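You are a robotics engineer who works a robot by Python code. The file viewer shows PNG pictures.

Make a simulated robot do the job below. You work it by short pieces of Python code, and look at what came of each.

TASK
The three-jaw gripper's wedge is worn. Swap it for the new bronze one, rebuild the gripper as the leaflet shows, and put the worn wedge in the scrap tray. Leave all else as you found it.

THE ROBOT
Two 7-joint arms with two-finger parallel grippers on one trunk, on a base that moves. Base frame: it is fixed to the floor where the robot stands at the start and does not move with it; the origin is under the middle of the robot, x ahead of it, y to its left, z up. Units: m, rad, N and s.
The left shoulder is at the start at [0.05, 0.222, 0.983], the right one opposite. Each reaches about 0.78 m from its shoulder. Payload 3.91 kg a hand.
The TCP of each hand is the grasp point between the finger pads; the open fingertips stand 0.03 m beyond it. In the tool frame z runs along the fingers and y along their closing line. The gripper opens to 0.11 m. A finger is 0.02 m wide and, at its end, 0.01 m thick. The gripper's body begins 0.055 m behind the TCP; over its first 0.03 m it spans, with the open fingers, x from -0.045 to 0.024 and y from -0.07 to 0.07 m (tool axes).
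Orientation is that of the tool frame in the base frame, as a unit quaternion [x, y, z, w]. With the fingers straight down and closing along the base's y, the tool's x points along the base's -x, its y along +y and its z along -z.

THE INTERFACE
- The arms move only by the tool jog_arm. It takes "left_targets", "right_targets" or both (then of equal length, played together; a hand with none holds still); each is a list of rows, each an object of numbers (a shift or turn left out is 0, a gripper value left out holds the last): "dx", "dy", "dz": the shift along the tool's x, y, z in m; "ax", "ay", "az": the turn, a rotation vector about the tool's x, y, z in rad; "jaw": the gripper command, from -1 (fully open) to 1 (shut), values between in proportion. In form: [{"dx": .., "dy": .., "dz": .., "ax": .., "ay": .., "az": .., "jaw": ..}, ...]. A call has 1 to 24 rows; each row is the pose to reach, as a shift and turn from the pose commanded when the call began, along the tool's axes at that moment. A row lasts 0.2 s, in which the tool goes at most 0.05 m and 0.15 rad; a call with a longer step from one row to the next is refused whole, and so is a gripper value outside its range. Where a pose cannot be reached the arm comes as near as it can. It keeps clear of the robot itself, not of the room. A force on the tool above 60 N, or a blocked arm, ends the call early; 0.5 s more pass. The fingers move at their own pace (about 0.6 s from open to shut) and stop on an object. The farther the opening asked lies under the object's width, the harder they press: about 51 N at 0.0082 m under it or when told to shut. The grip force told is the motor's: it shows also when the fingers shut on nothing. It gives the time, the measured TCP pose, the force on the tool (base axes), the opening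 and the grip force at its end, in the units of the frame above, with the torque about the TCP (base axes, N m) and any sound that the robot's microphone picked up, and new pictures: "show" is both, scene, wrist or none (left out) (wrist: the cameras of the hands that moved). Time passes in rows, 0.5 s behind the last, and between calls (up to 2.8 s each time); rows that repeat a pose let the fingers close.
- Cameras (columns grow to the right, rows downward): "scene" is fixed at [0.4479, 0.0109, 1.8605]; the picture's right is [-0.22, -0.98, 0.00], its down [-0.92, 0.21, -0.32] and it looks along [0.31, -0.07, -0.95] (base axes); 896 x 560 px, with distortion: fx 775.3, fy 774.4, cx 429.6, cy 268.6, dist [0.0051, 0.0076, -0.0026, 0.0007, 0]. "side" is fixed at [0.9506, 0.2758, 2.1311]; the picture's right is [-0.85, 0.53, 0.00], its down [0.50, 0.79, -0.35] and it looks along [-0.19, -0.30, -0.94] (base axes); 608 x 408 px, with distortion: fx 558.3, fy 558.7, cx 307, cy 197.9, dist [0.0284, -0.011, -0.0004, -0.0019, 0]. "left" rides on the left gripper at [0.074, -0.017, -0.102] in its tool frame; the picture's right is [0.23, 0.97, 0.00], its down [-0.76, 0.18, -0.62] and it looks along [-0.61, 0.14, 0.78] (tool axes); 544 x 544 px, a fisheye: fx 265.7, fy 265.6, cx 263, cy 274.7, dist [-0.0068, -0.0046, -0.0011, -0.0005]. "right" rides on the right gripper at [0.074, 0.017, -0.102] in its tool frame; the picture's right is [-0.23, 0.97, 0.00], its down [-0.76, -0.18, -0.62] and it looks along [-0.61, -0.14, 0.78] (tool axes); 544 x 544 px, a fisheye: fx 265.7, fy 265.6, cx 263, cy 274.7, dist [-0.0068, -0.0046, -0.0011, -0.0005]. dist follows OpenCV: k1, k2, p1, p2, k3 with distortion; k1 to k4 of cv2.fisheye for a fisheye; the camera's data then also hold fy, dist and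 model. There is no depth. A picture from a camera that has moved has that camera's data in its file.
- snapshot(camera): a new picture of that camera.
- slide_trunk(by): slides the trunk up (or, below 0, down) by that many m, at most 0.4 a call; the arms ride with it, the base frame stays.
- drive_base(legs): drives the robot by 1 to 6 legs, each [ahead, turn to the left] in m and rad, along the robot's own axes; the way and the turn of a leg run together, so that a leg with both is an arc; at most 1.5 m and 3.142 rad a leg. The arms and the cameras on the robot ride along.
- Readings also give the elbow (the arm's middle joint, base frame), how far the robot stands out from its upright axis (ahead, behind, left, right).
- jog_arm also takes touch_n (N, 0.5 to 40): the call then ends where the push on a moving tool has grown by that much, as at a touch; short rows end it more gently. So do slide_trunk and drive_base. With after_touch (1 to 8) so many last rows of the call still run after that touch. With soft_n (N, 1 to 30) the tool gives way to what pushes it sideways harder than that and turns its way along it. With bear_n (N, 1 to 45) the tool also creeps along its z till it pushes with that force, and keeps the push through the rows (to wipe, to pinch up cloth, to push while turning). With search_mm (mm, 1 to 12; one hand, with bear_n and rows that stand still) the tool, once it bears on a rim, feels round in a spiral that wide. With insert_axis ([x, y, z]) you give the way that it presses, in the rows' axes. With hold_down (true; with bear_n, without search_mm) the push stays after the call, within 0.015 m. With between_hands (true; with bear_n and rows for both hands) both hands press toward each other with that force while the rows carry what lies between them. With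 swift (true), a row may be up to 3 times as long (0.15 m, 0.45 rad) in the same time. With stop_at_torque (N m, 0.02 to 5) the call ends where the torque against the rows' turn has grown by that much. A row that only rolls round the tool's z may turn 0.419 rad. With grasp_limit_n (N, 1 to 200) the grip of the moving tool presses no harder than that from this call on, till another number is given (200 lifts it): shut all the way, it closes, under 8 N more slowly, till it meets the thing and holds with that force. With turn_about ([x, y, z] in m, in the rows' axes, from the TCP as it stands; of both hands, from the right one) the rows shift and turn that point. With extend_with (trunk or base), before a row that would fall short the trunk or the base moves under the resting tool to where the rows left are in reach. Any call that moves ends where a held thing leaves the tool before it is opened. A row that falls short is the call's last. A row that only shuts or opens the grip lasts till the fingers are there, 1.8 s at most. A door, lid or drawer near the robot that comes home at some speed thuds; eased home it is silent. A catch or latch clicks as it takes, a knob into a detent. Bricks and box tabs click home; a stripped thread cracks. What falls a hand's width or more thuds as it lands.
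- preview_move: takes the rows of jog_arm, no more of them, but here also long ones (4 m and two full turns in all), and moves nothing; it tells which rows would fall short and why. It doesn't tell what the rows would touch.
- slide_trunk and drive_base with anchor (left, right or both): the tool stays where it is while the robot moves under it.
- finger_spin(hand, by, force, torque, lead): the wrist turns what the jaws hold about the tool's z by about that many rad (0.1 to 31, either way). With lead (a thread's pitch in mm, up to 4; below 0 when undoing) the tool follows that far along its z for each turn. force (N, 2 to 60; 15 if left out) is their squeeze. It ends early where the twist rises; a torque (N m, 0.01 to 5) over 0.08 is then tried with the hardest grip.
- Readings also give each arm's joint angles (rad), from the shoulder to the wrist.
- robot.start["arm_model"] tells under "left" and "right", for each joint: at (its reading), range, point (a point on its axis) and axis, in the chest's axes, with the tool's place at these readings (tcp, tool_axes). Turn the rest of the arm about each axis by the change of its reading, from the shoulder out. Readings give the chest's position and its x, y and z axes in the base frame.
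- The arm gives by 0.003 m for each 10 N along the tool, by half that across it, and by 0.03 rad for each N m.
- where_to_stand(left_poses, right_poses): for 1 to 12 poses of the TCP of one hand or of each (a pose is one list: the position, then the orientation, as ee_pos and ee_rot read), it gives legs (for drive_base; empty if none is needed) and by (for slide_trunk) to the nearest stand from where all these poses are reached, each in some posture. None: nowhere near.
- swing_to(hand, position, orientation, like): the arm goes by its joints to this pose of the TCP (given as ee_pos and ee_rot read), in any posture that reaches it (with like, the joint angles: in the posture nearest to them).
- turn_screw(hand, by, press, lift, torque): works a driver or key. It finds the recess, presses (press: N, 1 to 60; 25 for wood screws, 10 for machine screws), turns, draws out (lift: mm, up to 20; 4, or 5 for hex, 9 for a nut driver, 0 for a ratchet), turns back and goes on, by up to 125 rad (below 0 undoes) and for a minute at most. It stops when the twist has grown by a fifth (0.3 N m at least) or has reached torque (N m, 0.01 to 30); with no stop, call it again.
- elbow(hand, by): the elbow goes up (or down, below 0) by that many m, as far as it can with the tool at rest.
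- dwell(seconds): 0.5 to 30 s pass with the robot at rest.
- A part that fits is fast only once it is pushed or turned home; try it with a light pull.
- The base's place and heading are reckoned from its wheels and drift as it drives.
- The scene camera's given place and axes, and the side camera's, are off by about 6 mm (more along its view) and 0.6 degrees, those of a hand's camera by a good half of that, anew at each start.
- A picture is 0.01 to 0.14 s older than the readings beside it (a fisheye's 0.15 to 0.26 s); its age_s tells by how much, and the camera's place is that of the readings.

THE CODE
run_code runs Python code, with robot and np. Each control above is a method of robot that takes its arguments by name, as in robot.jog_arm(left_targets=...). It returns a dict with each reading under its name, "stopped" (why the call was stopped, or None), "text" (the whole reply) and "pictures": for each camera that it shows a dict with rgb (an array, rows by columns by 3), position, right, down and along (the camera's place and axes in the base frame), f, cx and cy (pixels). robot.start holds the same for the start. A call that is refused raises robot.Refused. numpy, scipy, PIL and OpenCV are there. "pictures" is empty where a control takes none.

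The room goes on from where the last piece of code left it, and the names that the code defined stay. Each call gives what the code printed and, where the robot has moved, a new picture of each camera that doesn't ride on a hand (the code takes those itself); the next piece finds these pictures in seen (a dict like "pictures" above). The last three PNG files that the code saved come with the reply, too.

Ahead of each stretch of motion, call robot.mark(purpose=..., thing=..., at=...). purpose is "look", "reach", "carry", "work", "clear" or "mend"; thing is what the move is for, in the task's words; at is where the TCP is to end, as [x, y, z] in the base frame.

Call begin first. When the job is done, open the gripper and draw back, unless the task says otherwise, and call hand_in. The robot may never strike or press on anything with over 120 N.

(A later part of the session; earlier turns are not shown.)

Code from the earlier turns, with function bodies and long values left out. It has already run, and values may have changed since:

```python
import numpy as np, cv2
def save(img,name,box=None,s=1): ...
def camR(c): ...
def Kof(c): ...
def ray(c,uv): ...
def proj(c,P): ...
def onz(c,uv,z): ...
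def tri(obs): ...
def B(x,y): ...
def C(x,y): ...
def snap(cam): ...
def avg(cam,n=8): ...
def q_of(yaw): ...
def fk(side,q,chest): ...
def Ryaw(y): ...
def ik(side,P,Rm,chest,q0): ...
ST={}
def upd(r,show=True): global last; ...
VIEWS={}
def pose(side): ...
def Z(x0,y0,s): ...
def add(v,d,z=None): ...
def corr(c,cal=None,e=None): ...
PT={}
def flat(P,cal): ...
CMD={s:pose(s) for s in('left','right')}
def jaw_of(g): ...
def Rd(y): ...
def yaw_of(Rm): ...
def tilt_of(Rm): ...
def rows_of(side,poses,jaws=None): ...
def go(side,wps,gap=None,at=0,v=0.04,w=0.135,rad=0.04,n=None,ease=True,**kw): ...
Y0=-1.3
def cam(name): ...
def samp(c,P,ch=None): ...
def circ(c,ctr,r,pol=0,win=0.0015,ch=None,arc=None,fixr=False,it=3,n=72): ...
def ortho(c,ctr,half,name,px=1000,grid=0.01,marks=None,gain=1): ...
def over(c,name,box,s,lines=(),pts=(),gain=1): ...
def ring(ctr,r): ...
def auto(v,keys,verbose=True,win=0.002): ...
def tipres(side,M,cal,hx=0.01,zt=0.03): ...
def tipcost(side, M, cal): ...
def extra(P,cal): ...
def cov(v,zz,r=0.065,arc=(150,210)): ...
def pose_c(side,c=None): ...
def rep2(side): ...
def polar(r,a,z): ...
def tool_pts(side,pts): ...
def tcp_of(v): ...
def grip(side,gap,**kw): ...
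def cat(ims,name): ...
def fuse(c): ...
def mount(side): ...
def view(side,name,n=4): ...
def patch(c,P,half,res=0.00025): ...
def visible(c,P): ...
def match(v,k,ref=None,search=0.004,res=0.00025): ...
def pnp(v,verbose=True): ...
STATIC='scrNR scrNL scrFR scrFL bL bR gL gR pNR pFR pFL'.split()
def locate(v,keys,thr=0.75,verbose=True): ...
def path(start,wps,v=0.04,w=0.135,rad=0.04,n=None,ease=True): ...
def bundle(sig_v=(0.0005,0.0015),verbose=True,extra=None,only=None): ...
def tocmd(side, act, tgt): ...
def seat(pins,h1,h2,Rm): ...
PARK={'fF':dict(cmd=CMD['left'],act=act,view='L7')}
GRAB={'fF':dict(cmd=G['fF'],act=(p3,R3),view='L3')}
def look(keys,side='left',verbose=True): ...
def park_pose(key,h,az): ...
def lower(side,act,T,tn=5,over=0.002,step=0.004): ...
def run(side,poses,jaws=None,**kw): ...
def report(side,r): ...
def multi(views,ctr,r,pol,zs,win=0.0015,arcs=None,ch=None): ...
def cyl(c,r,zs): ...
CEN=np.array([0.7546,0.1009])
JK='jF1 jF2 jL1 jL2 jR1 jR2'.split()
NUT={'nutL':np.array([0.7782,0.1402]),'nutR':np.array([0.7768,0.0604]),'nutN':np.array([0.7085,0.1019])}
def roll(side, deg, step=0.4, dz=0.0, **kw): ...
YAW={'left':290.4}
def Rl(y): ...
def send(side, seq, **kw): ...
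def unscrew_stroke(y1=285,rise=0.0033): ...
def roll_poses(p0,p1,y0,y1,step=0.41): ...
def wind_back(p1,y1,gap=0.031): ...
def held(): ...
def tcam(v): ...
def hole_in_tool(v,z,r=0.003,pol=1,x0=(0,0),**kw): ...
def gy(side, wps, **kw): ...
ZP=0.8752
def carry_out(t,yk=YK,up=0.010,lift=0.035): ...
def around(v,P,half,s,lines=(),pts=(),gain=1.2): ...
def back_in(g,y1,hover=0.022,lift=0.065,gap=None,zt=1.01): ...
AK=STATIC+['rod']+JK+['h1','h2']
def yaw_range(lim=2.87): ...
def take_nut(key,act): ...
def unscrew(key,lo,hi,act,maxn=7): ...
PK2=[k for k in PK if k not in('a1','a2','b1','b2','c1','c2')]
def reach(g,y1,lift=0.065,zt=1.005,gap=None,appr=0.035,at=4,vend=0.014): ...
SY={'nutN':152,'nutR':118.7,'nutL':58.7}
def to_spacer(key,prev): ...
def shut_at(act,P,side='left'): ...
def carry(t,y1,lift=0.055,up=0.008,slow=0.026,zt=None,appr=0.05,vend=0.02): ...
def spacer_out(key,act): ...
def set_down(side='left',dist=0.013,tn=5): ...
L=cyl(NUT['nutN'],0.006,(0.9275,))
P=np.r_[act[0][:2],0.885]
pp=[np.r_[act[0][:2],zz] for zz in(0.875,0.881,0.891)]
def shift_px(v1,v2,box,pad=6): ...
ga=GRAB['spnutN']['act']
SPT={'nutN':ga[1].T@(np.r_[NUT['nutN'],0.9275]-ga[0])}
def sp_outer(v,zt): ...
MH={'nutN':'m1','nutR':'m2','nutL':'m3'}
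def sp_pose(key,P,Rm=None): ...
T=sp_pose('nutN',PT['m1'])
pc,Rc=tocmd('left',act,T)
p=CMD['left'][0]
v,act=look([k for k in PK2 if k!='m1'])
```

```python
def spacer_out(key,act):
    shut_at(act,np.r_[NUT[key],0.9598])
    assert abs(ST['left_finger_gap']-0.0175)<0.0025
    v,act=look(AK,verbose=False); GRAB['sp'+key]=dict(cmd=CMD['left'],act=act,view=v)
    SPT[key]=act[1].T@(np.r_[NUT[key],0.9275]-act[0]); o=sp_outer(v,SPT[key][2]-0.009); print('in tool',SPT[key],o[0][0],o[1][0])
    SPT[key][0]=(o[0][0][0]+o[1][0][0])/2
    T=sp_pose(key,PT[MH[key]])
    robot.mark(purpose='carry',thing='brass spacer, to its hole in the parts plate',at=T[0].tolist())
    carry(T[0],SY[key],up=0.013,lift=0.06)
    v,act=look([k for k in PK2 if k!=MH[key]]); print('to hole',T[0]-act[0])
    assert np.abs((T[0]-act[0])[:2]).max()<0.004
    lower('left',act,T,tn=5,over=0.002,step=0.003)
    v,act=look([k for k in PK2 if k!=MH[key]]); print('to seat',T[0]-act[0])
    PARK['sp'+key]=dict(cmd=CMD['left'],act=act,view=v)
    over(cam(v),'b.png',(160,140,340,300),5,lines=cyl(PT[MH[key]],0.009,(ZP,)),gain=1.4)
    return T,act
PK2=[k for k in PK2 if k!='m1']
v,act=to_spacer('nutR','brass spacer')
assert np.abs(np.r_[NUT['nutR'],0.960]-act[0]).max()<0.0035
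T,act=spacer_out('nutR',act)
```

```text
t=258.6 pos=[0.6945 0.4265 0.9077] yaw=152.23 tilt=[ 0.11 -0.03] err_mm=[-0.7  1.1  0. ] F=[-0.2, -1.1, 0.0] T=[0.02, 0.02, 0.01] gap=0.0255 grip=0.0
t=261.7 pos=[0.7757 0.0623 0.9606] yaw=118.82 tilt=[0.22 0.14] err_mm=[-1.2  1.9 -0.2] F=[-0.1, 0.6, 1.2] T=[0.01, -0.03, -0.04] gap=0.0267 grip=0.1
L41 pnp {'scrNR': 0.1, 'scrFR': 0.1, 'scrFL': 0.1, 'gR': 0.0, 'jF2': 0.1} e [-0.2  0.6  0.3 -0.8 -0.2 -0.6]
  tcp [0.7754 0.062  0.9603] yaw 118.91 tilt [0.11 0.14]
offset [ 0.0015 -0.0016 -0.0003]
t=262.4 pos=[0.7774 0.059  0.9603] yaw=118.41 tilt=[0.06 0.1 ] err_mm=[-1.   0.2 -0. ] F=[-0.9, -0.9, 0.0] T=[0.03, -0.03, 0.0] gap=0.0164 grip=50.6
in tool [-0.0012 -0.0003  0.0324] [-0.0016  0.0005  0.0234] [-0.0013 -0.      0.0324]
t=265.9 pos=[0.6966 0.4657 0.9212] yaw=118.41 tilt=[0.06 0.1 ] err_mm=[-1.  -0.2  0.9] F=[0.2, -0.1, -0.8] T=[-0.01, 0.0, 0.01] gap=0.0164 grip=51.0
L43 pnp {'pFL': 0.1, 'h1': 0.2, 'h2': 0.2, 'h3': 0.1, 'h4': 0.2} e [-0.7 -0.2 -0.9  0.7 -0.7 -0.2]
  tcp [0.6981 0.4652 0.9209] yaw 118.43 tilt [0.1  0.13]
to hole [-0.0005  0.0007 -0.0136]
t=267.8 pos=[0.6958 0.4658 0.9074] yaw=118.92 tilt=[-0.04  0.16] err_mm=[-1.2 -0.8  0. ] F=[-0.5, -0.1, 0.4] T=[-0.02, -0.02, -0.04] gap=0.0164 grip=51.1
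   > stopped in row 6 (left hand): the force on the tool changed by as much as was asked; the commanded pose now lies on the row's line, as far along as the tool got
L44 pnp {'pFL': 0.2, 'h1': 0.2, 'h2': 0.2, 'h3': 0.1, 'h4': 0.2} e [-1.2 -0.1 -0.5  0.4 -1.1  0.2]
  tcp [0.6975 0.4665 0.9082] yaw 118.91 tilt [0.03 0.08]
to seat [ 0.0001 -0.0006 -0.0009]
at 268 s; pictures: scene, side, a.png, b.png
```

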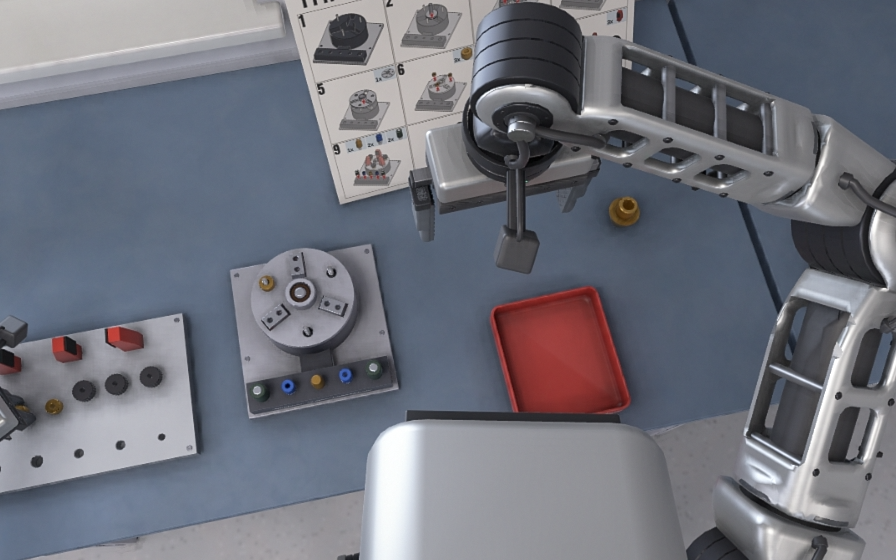

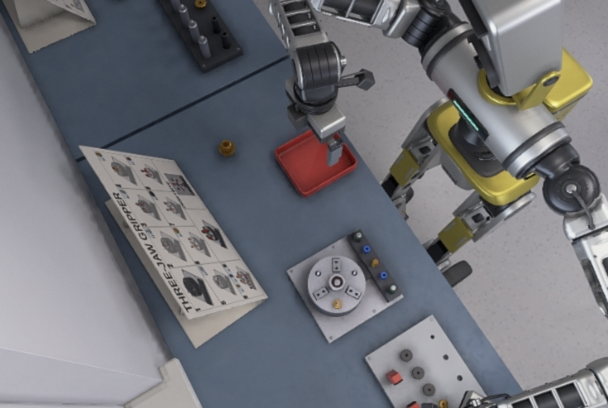

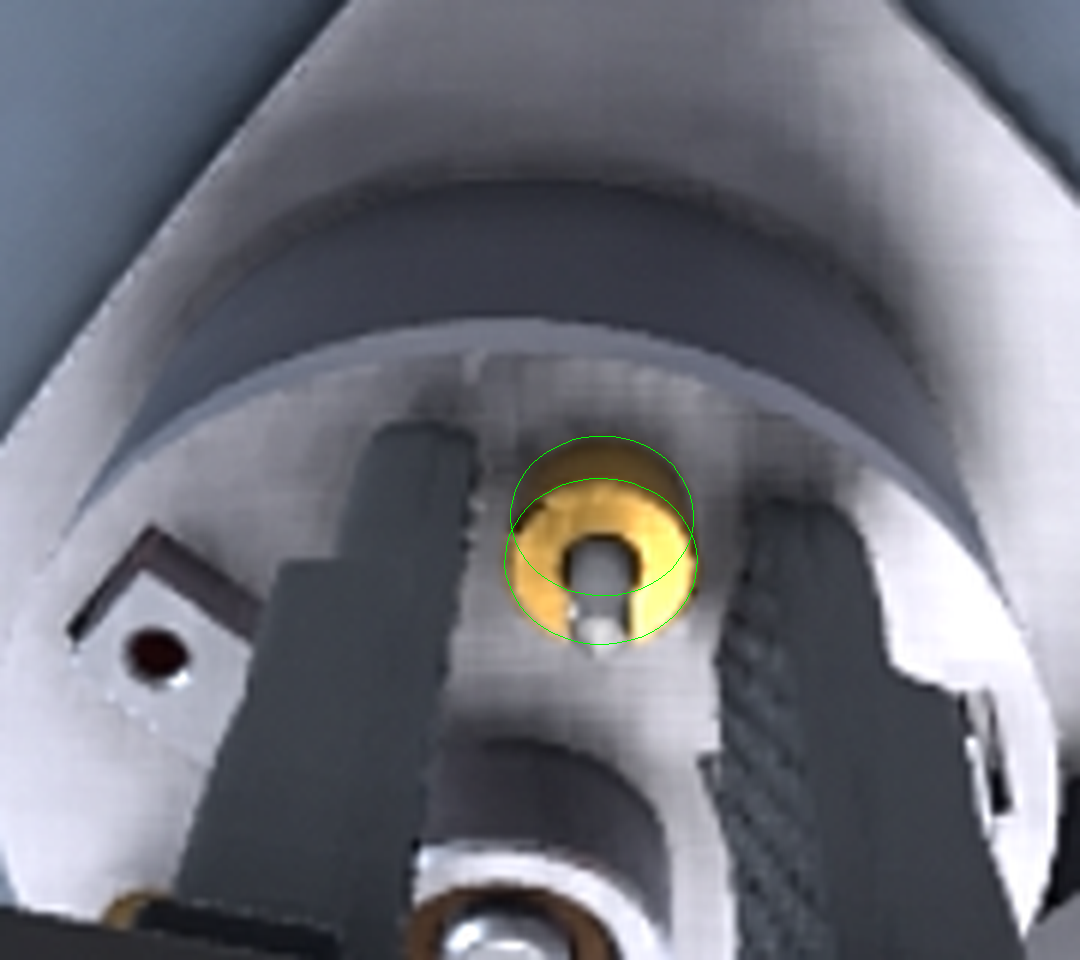

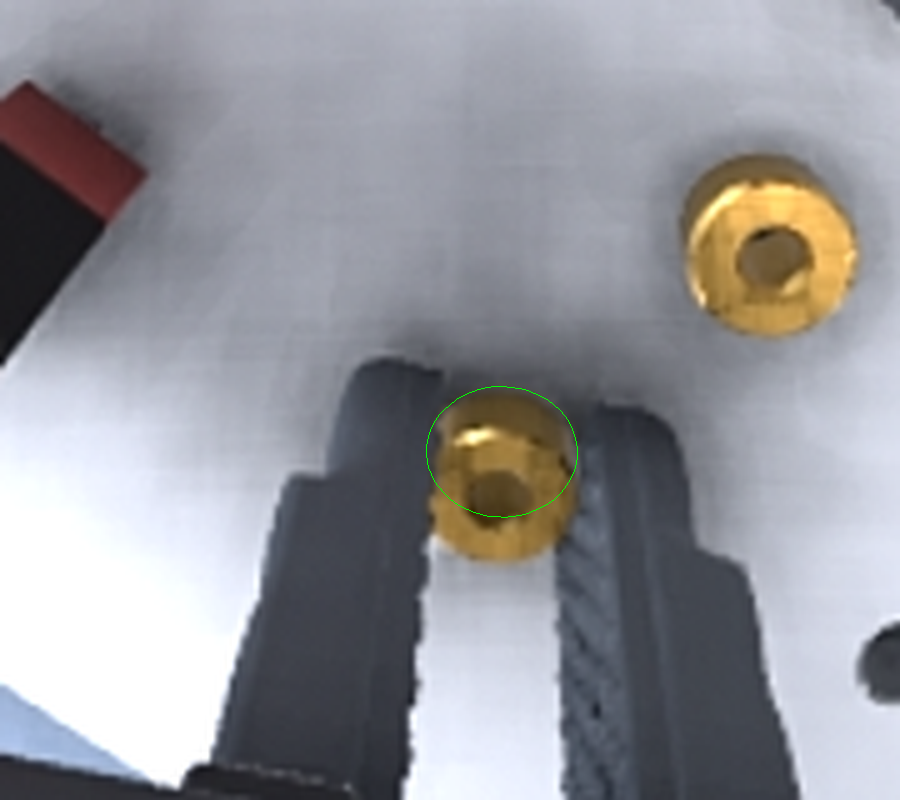

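```python
PK2=[k for k in PK2 if k!='m2']
v,act=to_spacer('nutL','brass spacer')
assert np.abs(np.r_[NUT['nutL'],0.960]-act[0]).max()<0.0035
T,act=spacer_out('nutL',act)
VIEWS['S6']=dict(avg('scene',6),side='scene'); VIEWS['D6']=dict(avg('side',6),side='side')
ortho(cam('S6'),[CEN[0],CEN[1],0.9275],0.07,'c.png',marks=[[*CEN,0.063]]+[[*NUT[k],0.006] for k in NUT])
```

```text
t=268.4 pos=[0.6968 0.4672 0.9071] yaw=118.92 tilt=[-0.04  0.16] err_mm=[-0.2  0.6 -0.3] F=[0.3, 1.0, 0.6] T=[0.0, 0.01, -0.01] gap=0.0253 grip=0.1
t=271.6 pos=[0.7772 0.1406 0.9624] yaw=58.57 tilt=[-0.36 -0.07] err_mm=[-1.2  0.5  1.6] F=[0.4, -0.3, 0.1] T=[0.0, 0.02, -0.01] gap=0.0273 grip=0.0
L45 pnp {'scrNR': 0.4, 'scrFR': 0.3, 'bL': 0.1, 'bR': 0.2, 'gL': 0.3, 'pNR': 0.5, 'rod': 0.5, 'jF1': 0.3, 'jF2': 0.3, 'jL1': 0.4, 'jL2': 0.2, 'jR2': 0.6, 'h1': 0.4} e [-0.1  0.7 -0.2  0.9 -0.6 -0.5]
  tcp [0.7776 0.1405 0.9626] yaw 58.67 tilt [-0.36 -0.15]
offset [ 0.0008 -0.0004 -0.0026]
t=272.3 pos=[0.7779 0.1406 0.9611] yaw=58.57 tilt=[-0.36 -0.07] err_mm=[-1.3  0.9  3.1] F=[0.6, 0.1, 2.1] T=[0.01, -0.03, 0.02] gap=0.0164 grip=50.7
in tool [-0.0002 -0.0003  0.0329] [-0.0002  0.0008  0.0239] [-0.0002  0.0001  0.0329]
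t=275.7 pos=[0.697  0.5074 0.9231] yaw=58.57 tilt=[0.1  0.06] err_mm=[-0.6  0.5  2.2] F=[-0.6, 0.7, 0.5] T=[0.02, 0.0, 0.02] gap=0.0164 grip=51.4
L47 pnp {'h3': 0.3, 'h4': 0.1, 'h5': 0.3} e [ 0.1  0.5 -0.8 -0.2  0.7 -0.2]
  tcp [0.6972 0.5075 0.9242] yaw 58.57 tilt [-0.02  0.11]
to hole [ 0.0004 -0.0006 -0.0164]
t=277.8 pos=[0.698  0.5071 0.9078] yaw=58.57 tilt=[0.1  0.06] err_mm=[0.  0.8 0. ] F=[0.2, -0.3, 0.6] T=[0.0, 0.04, -0.04] gap=0.0164 grip=51.1
   > stopped in row 7 (left hand): the force on the tool changed by as much as was asked; the commanded pose now lies on the row's line, as far along as the tool got
L48 pnp {'h3': 0.2, 'h4': 0.1, 'h5': 0.2} e [ 0.3 -0.2 -1.   0.6  1.  -0.3]
  tcp [0.6974 0.5067 0.9091] yaw 58.60 tilt [-0.05  0.06]
to seat [ 0.0001  0.0002 -0.0012]
at 278 s; pictures: scene, side, a.png, b.png, c.png
```

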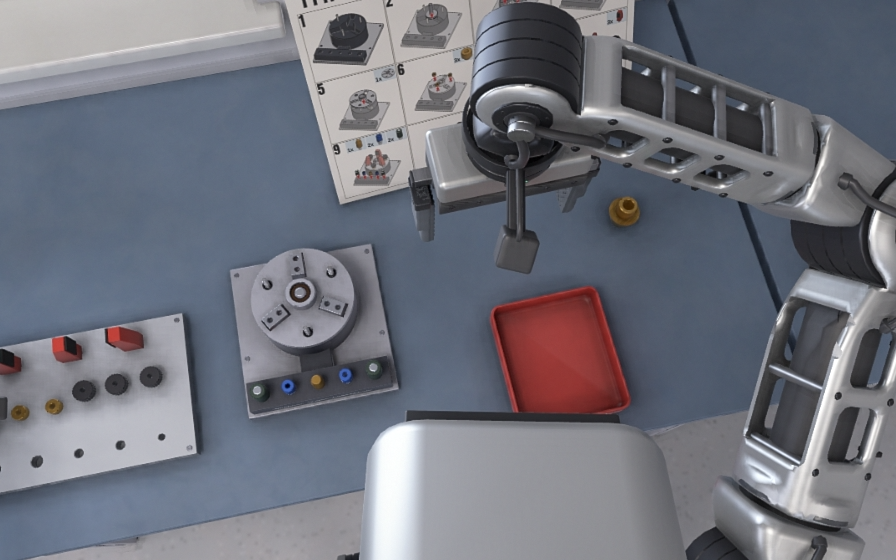

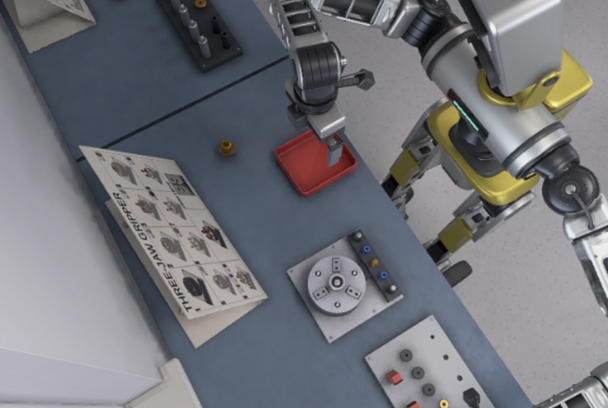

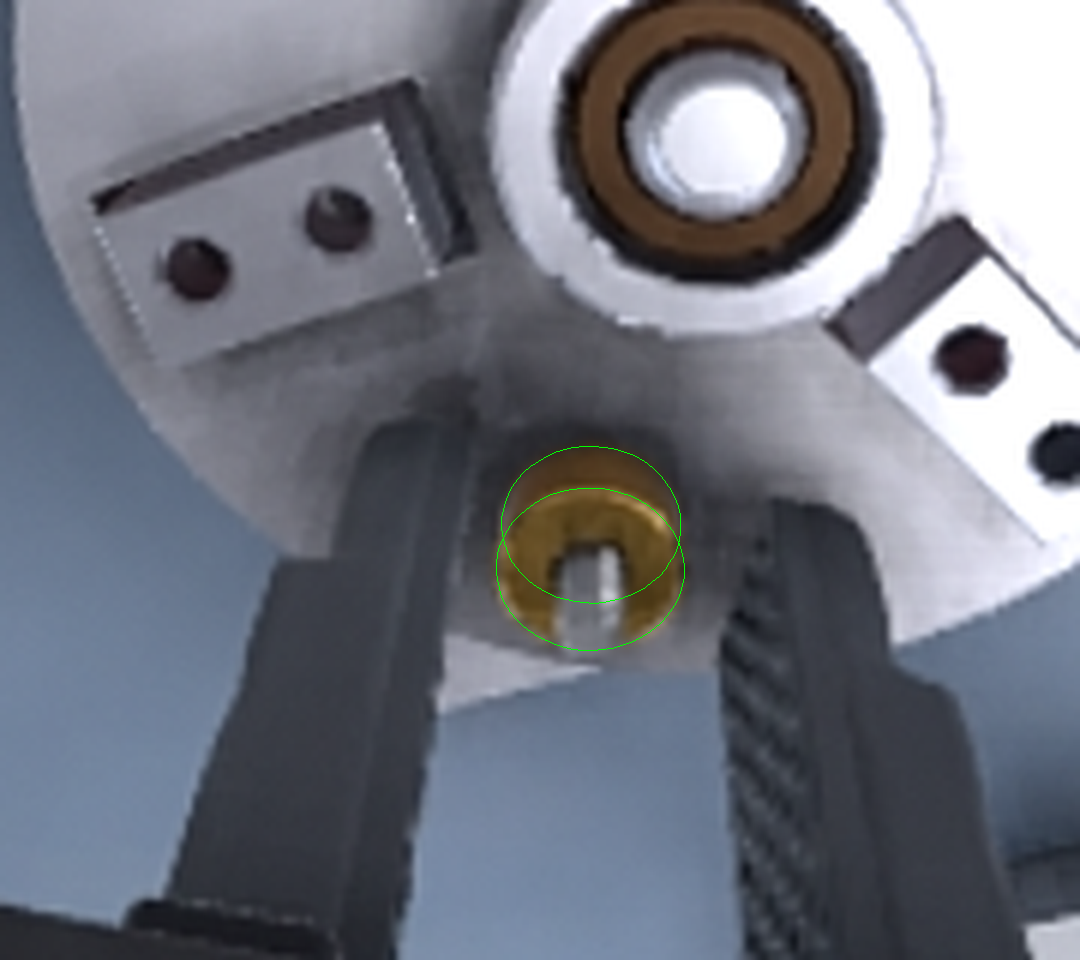

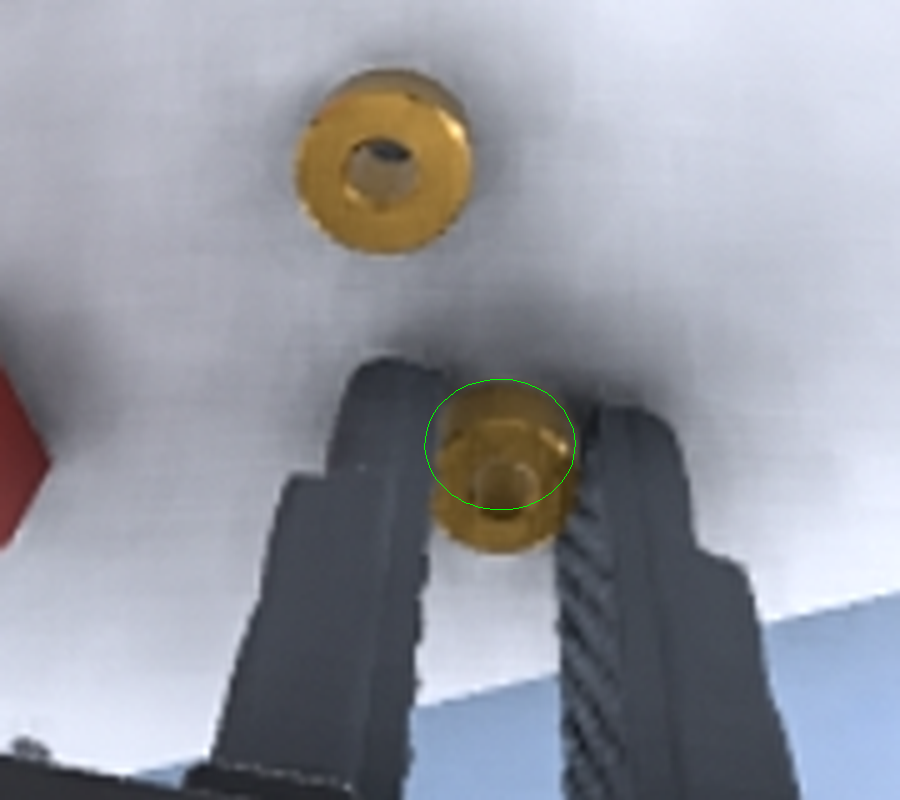

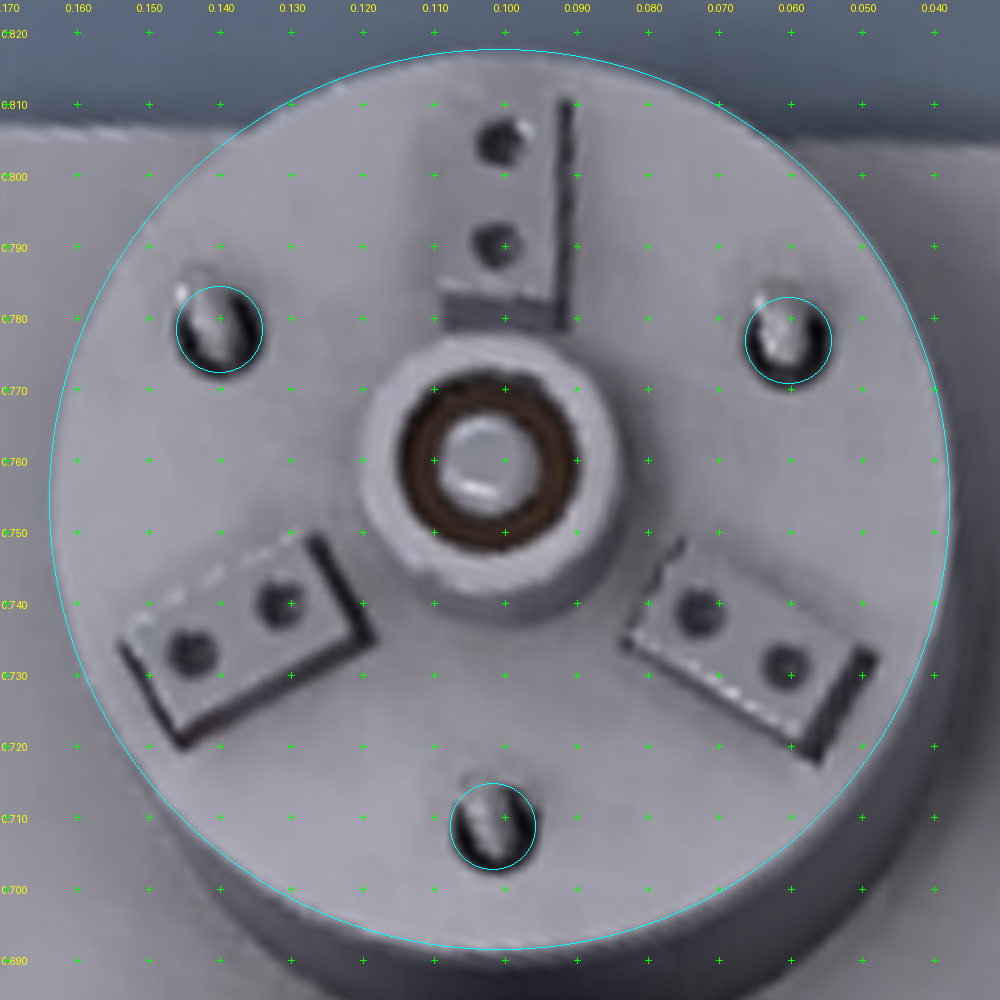

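```python
PK2=[k for k in PK2 if k!='m3']
robot.mark(purpose='clear',thing='brass spacer',at=(CMD['left'][0]+[0,0,0.05]).tolist())
grip('left',0.026)
g=np.r_[CEN,0.967]
robot.mark(purpose='reach',thing="the gripper's cover, by its boss",at=g.tolist())
reach(g,Y0,gap=0.045,zt=1.015)
v,act=look(AK); print('offset',np.r_[CEN,0.965]-act[0])
print(circ(cam(v),np.r_[CEN,0.944],0.0175,-1,win=0.001))
over(cam(v),'a.png',(100,40,440,330),4,lines=cyl(CEN,0.0175,(0.9275,0.944))+cyl(CEN,0.063,(0.9275,)),gain=1.3)
```

```text
t=278.4 pos=[0.6979 0.5068 0.9087] yaw=58.57 tilt=[0.1  0.06] err_mm=[-0.1  0.5  0.9] F=[0.8, 0.0, 0.3] T=[0.02, -0.03, -0.01] gap=0.0266 grip=0.0
t=281.7 pos=[0.7524 0.1003 0.9679] yaw=-1.49 tilt=[-0.23 -0.11] err_mm=[-2.2 -0.6  0.9] F=[0.2, 0.3, 0.7] T=[0.01, -0.01, 0.02] gap=0.0454 grip=0.1
L49 pnp {'scrNR': 0.2, 'scrNL': 0.1, 'scrFR': 0.1, 'bL': 0.4, 'bR': 0.3, 'gL': 0.1, 'gR': 0.3, 'pNR': 0.4, 'pFR': 0.2, 'rod': 0.6, 'jF1': 0.7, 'jL1': 0.7, 'jL2': 0.3, 'jR1': 0.2, 'jR2': 0.1, 'h1': 0.0, 'h2': 0.1} e [ 0.   0.  -0.9  1.5  0.9 -1.2]
  tcp [0.7522 0.1007 0.9686] yaw -1.48 tilt [-0.25 -0.04]
offset [ 0.0024  0.0002 -0.0036]
(array([0.7545, 0.1007, 0.944 ]), np.float64(0.01795063948578287), np.float64(0.12843493507913556))
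at 282 s; pictures: scene, side, a.png
```

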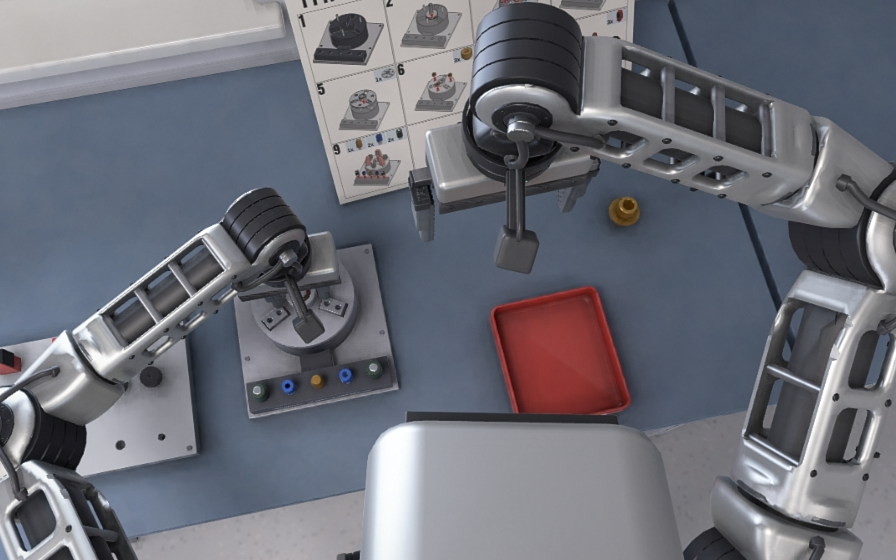

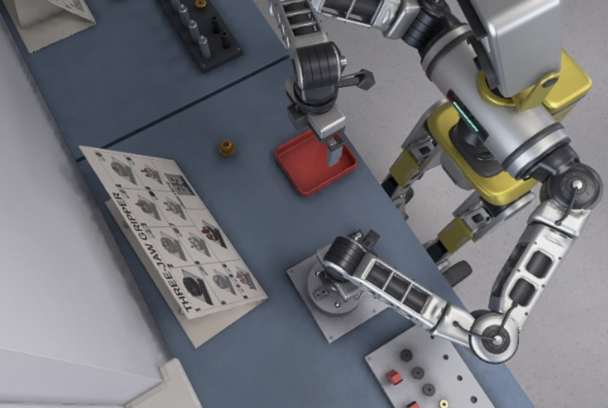

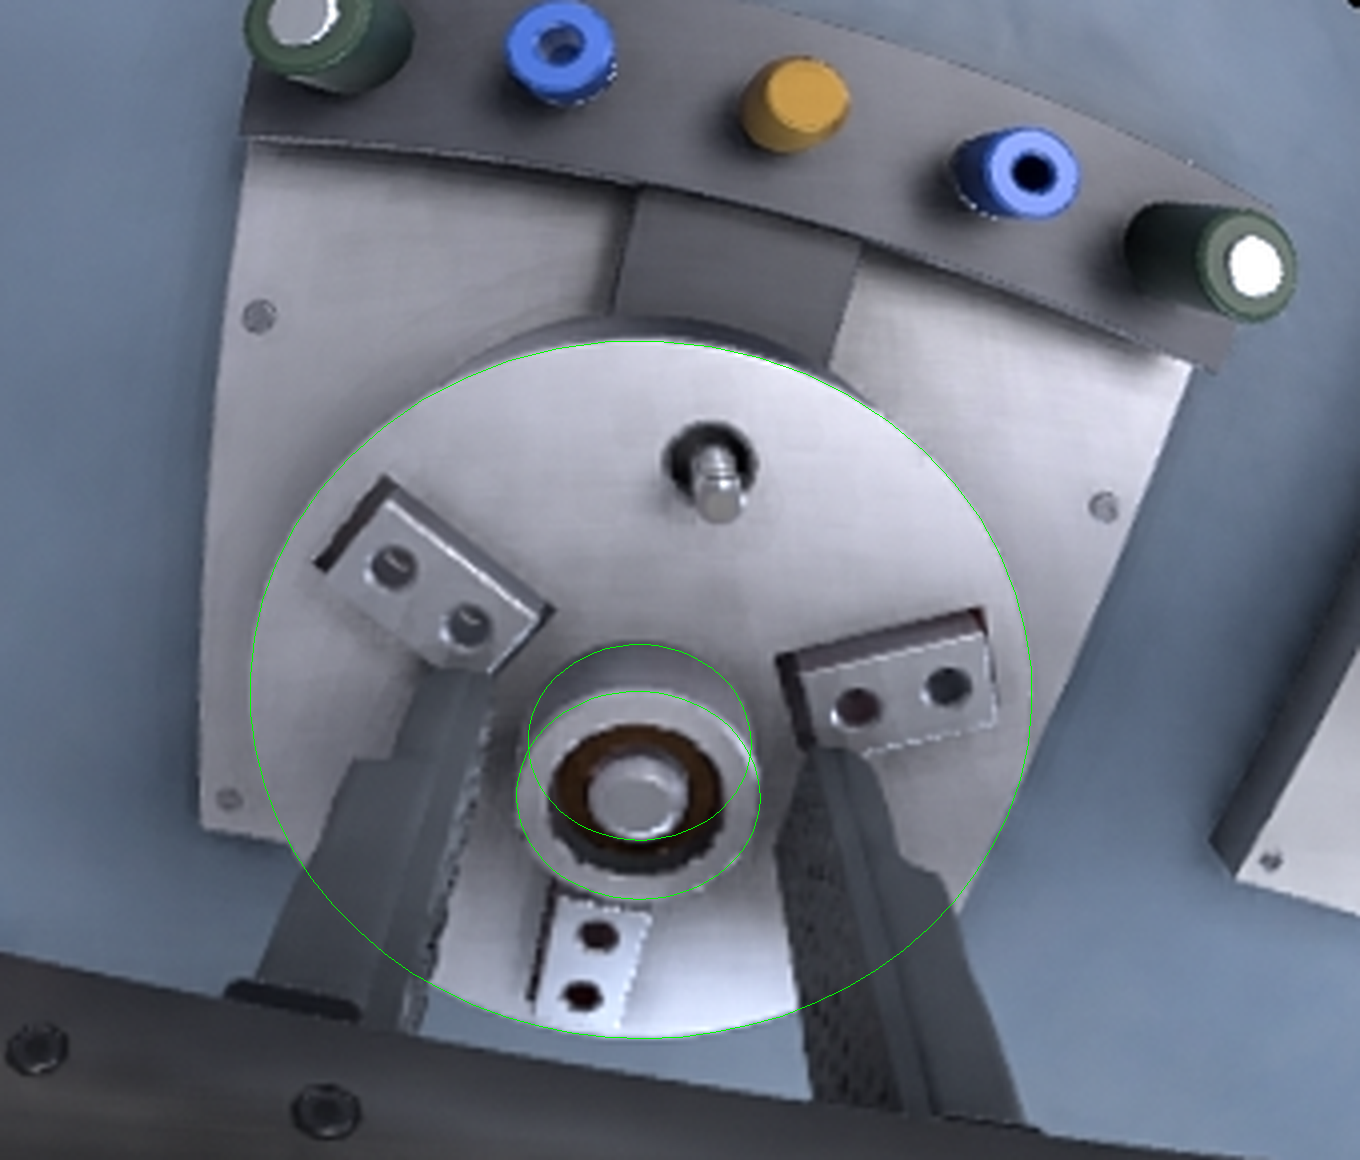

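```python
tg=tocmd('left',act,(np.r_[CEN,0.9648],Y0))
p=CMD['left'][0]
run('left',[((p+tg[0]*3)/4,tg[1]),tg,tg],[None,None,1.0])
v,act=look(AK); GRAB['cover']=dict(cmd=CMD['left'],act=act,view=v)
print('cover centre in tool',act[1].T@(np.r_[CEN,0.9275]-act[0]))
assert abs(ST['left_finger_gap']-0.035)<0.003
robot.mark(purpose='work',thing='lift the cover off its studs',at=(act[0]+[0,0,0.04]).tolist())
p,Rm=CMD['left']
run('left',[(p+[0,0,d],Rm) for d in (0.003,0.007,0.012,0.017,0.022,0.027,0.032,0.036,0.038,0.0385)],touch_n=15)
v2,act=look(STATIC+['h1','h2'])
cat([over(cam(w),None,(130,80,390,320),3,gain=1.3) for w in (v,v2)],'a.png')
```

```text
t=282.7 pos=[0.7556 0.1    0.9652] yaw=-1.15 tilt=[0.23 0.11] err_mm=[-1.4 -1.1  2. ] F=[-0.3, -0.1, 7.3] T=[0.01, 0.15, -0.03] gap=0.0354 grip=51.0
L50 pnp {'scrNR': 0.2, 'scrNL': 0.1, 'scrFR': 0.5, 'bL': 0.4, 'bR': 0.2, 'gL': 0.4, 'gR': 0.2, 'pNR': 0.6, 'pFR': 0.3, 'rod': 0.4, 'jF1': 0.9, 'jF2': 0.6, 'jL1': 0.6, 'jL2': 0.2, 'jR1': 0.3, 'jR2': 0.3, 'h1': 0.3, 'h2': 0.1} e [0.8 0.3 0.2 0.3 0.  0.6]
  tcp [0.7555 0.1008 0.9658] yaw -1.23 tilt [0.15 0.05]
cover centre in tool [0.001  0.     0.0383]
t=284.9 pos=[0.7564 0.1018 1.0015] yaw=-1.38 tilt=[0.12 0.11] err_mm=[-0.6  0.7 -0.2] F=[-0.2, 0.8, -2.1] T=[0.0, 0.02, -0.01] gap=0.0354 grip=50.9
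L51 pnp {'scrNR': 0.4, 'scrNL': 0.2, 'bL': 0.3, 'bR': 0.1, 'gL': 0.2, 'gR': 0.1, 'pNR': 0.5, 'pFR': 0.2, 'h1': 0.1, 'h2': 0.1} e [ 0.9 -1.   1.3  0.2  0.5 -0.4]
  tcp [0.7565 0.1028 0.9999] yaw -1.28 tilt [0.09 0.03]
at 285 s; pictures: scene, side, a.png
```

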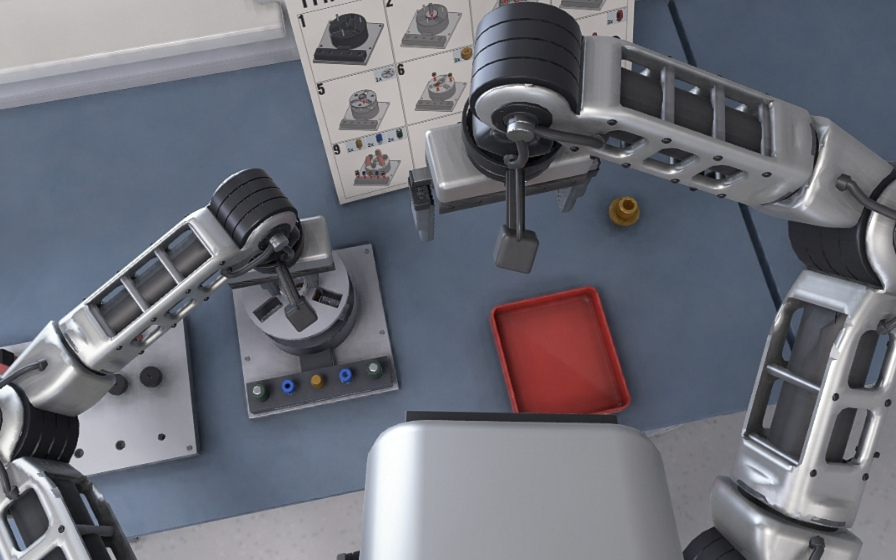

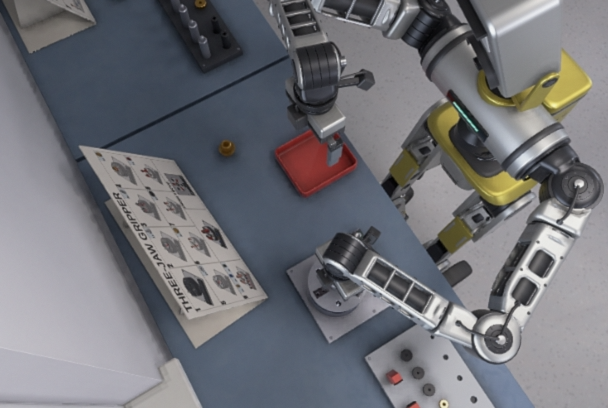

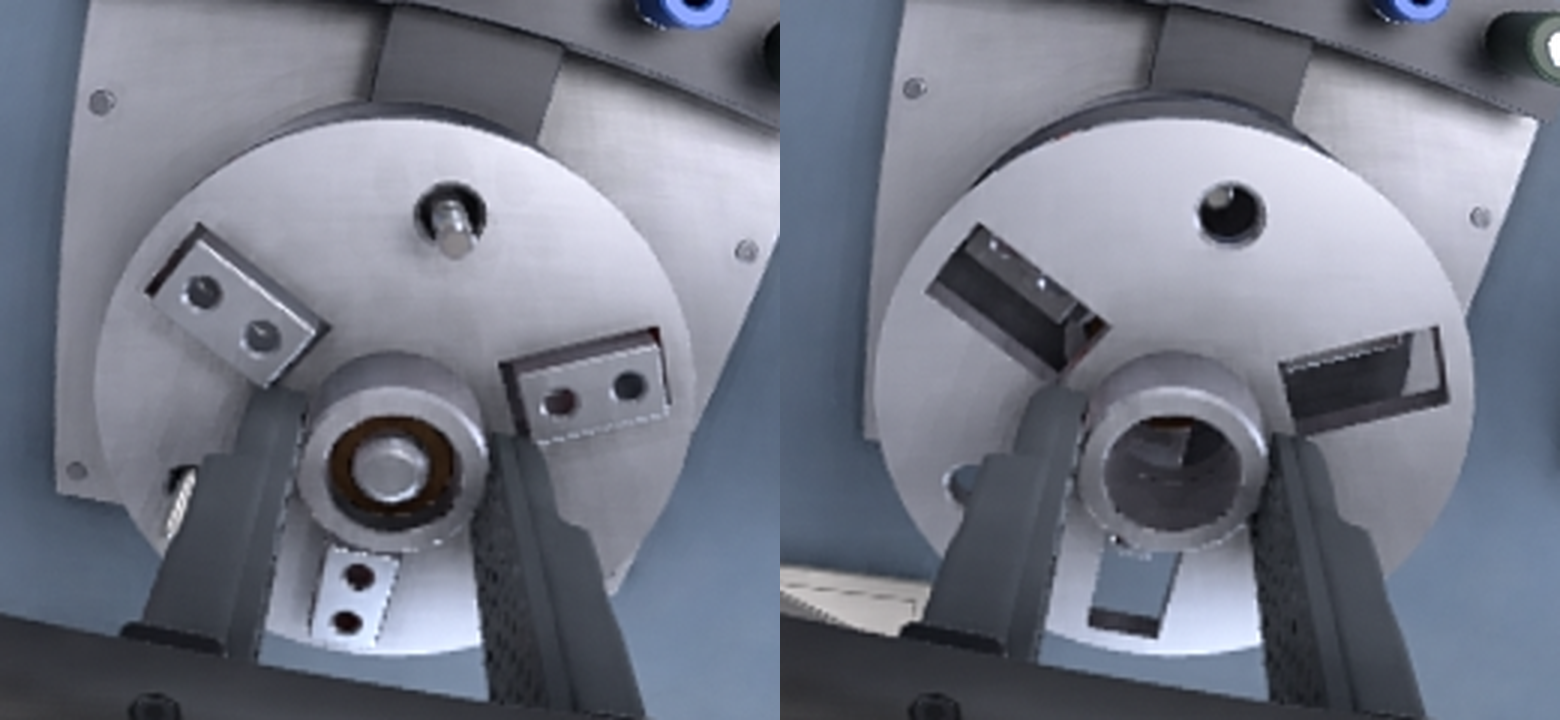

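```python
def resample(ps,n,lead=0):
    return [ps[0]]*0+[None]*lead+ps+[ps[-1]]*(n-lead-len(ps))
def run2(pl,pr,jl=None,jr=None,leadl=0,leadr=0,**kw):
    pl=[CMD['left']]*leadl+pl; pr=[CMD['right']]*leadr+pr; n=max(len(pl),len(pr))
    pl=pl+[pl[-1]]*(n-len(pl)); pr=pr+[pr[-1]]*(n-len(pr))
    J=lambda j:None if j is None else [jaw_of(j[0]) if i>=j[1] else None for i in range(n)]
    r=upd(robot.jog_arm(left_targets=rows_of('left',pl,J(jl)),right_targets=rows_of('right',pr,J(jr)),**kw),False)
    CMD['left']=pl[-1]; CMD['right']=pr[-1]
    if r['stopped']: CMD['left']=pose('left'); CMD['right']=pose('right')
    report('left',r); report('right',r); return r
CMD['right']=(np.array([0.6907,-0.1022,1.2588]),Rd(0.3)); YAW['right']=0.3
p,Rm=CMD['left']
HOLD=np.array([0.735,0.36,1.04])
pl=path(CMD['left'],[(p+[0,0,0.04],Rm),(HOLD,Rm)],v=0.04,rad=0.03)
pr=path(CMD['right'],[(np.r_[CEN-[0,0.01],1.09],Y0),(np.r_[CEN,1.01],Y0)],v=[0.04,0.04,0.025],rad=0.05)
print(len(pl),len(pr))
print(robot.preview_move(right_targets=rows_of('right',pr))['text'])
robot.mark(purpose='reach',thing='worn wedge (right hand), while the left holds the cover aside',at=[CEN[0],CEN[1],0.955])
run2(pl,pr,jr=(0.036,4),leadr=3); YAW['right']=Y0
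print(ST['right_joint angles'],ST['chest position'])
v,act=look(STATIC+['rod']+JK,'right')
over(cam(v),'a.png',(60,0,500,340),3.3,pts=[PT[k] for k in STATIC+['rod']+JK])
save((VIEWS[v]['rgb']*1.5).clip(0,255),'b.png',(190,195,340,305),10)
save((VIEWS['R5']['rgb']*1.5).clip(0,255),'c.png',(140,190,400,290),6)
```

```text
10 12
right hand would fall short: row 5, 6, 7, 8, 9, 10, 11, 12 (row 5: the arm would meet the other arm; short by 0.037 m and 0.0 rad; the last pose is in reach with the trunk moved by -0.25 m; with extend_with the robot looks for a place from which the rows are in reach)
t=288.3 pos=[0.7331 0.3606 1.0399] yaw=-1.38 tilt=[0.12 0.11] err_mm=[-1.9  0.6 -0.1] F=[0.6, 0.7, -1.9] T=[0.01, 0.0, 0.03] gap=0.0354 grip=51.3
t=288.3 pos=[0.756  0.1015 1.0086] yaw=-1.26 tilt=[ 0.11 -0.12] err_mm=[ 1.4  0.6 -1.4] F=[-1.0, -0.8, 0.3] T=[0.0, -0.01, -0.01] gap=0.0357 grip=0.1
[1.695, -0.131, -1.756, 1.119, -1.374, 1.447, -1.887] [0.2993, 0.001, 1.1984]
R52 pnp {'scrNR': 0.6, 'scrNL': 0.2, 'scrFR': 0.5, 'scrFL': 0.2, 'bL': 0.5, 'bR': 0.8, 'gL': 1.0, 'gR': 0.2, 'pFR': 0.1, 'jF1': 0.5, 'jF2': 0.9, 'jL1': 0.7, 'jL2': 0.6, 'jR1': 0.5, 'jR2': 0.1} e [-0.5 -0.2  0.3  0.3  0.4  0. ]
  tcp [0.7555 0.1006 1.0078] yaw -1.30 tilt [ 0.13 -0.05]
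at 288 s; pictures: scene, side, a.png, b.png, c.png
```

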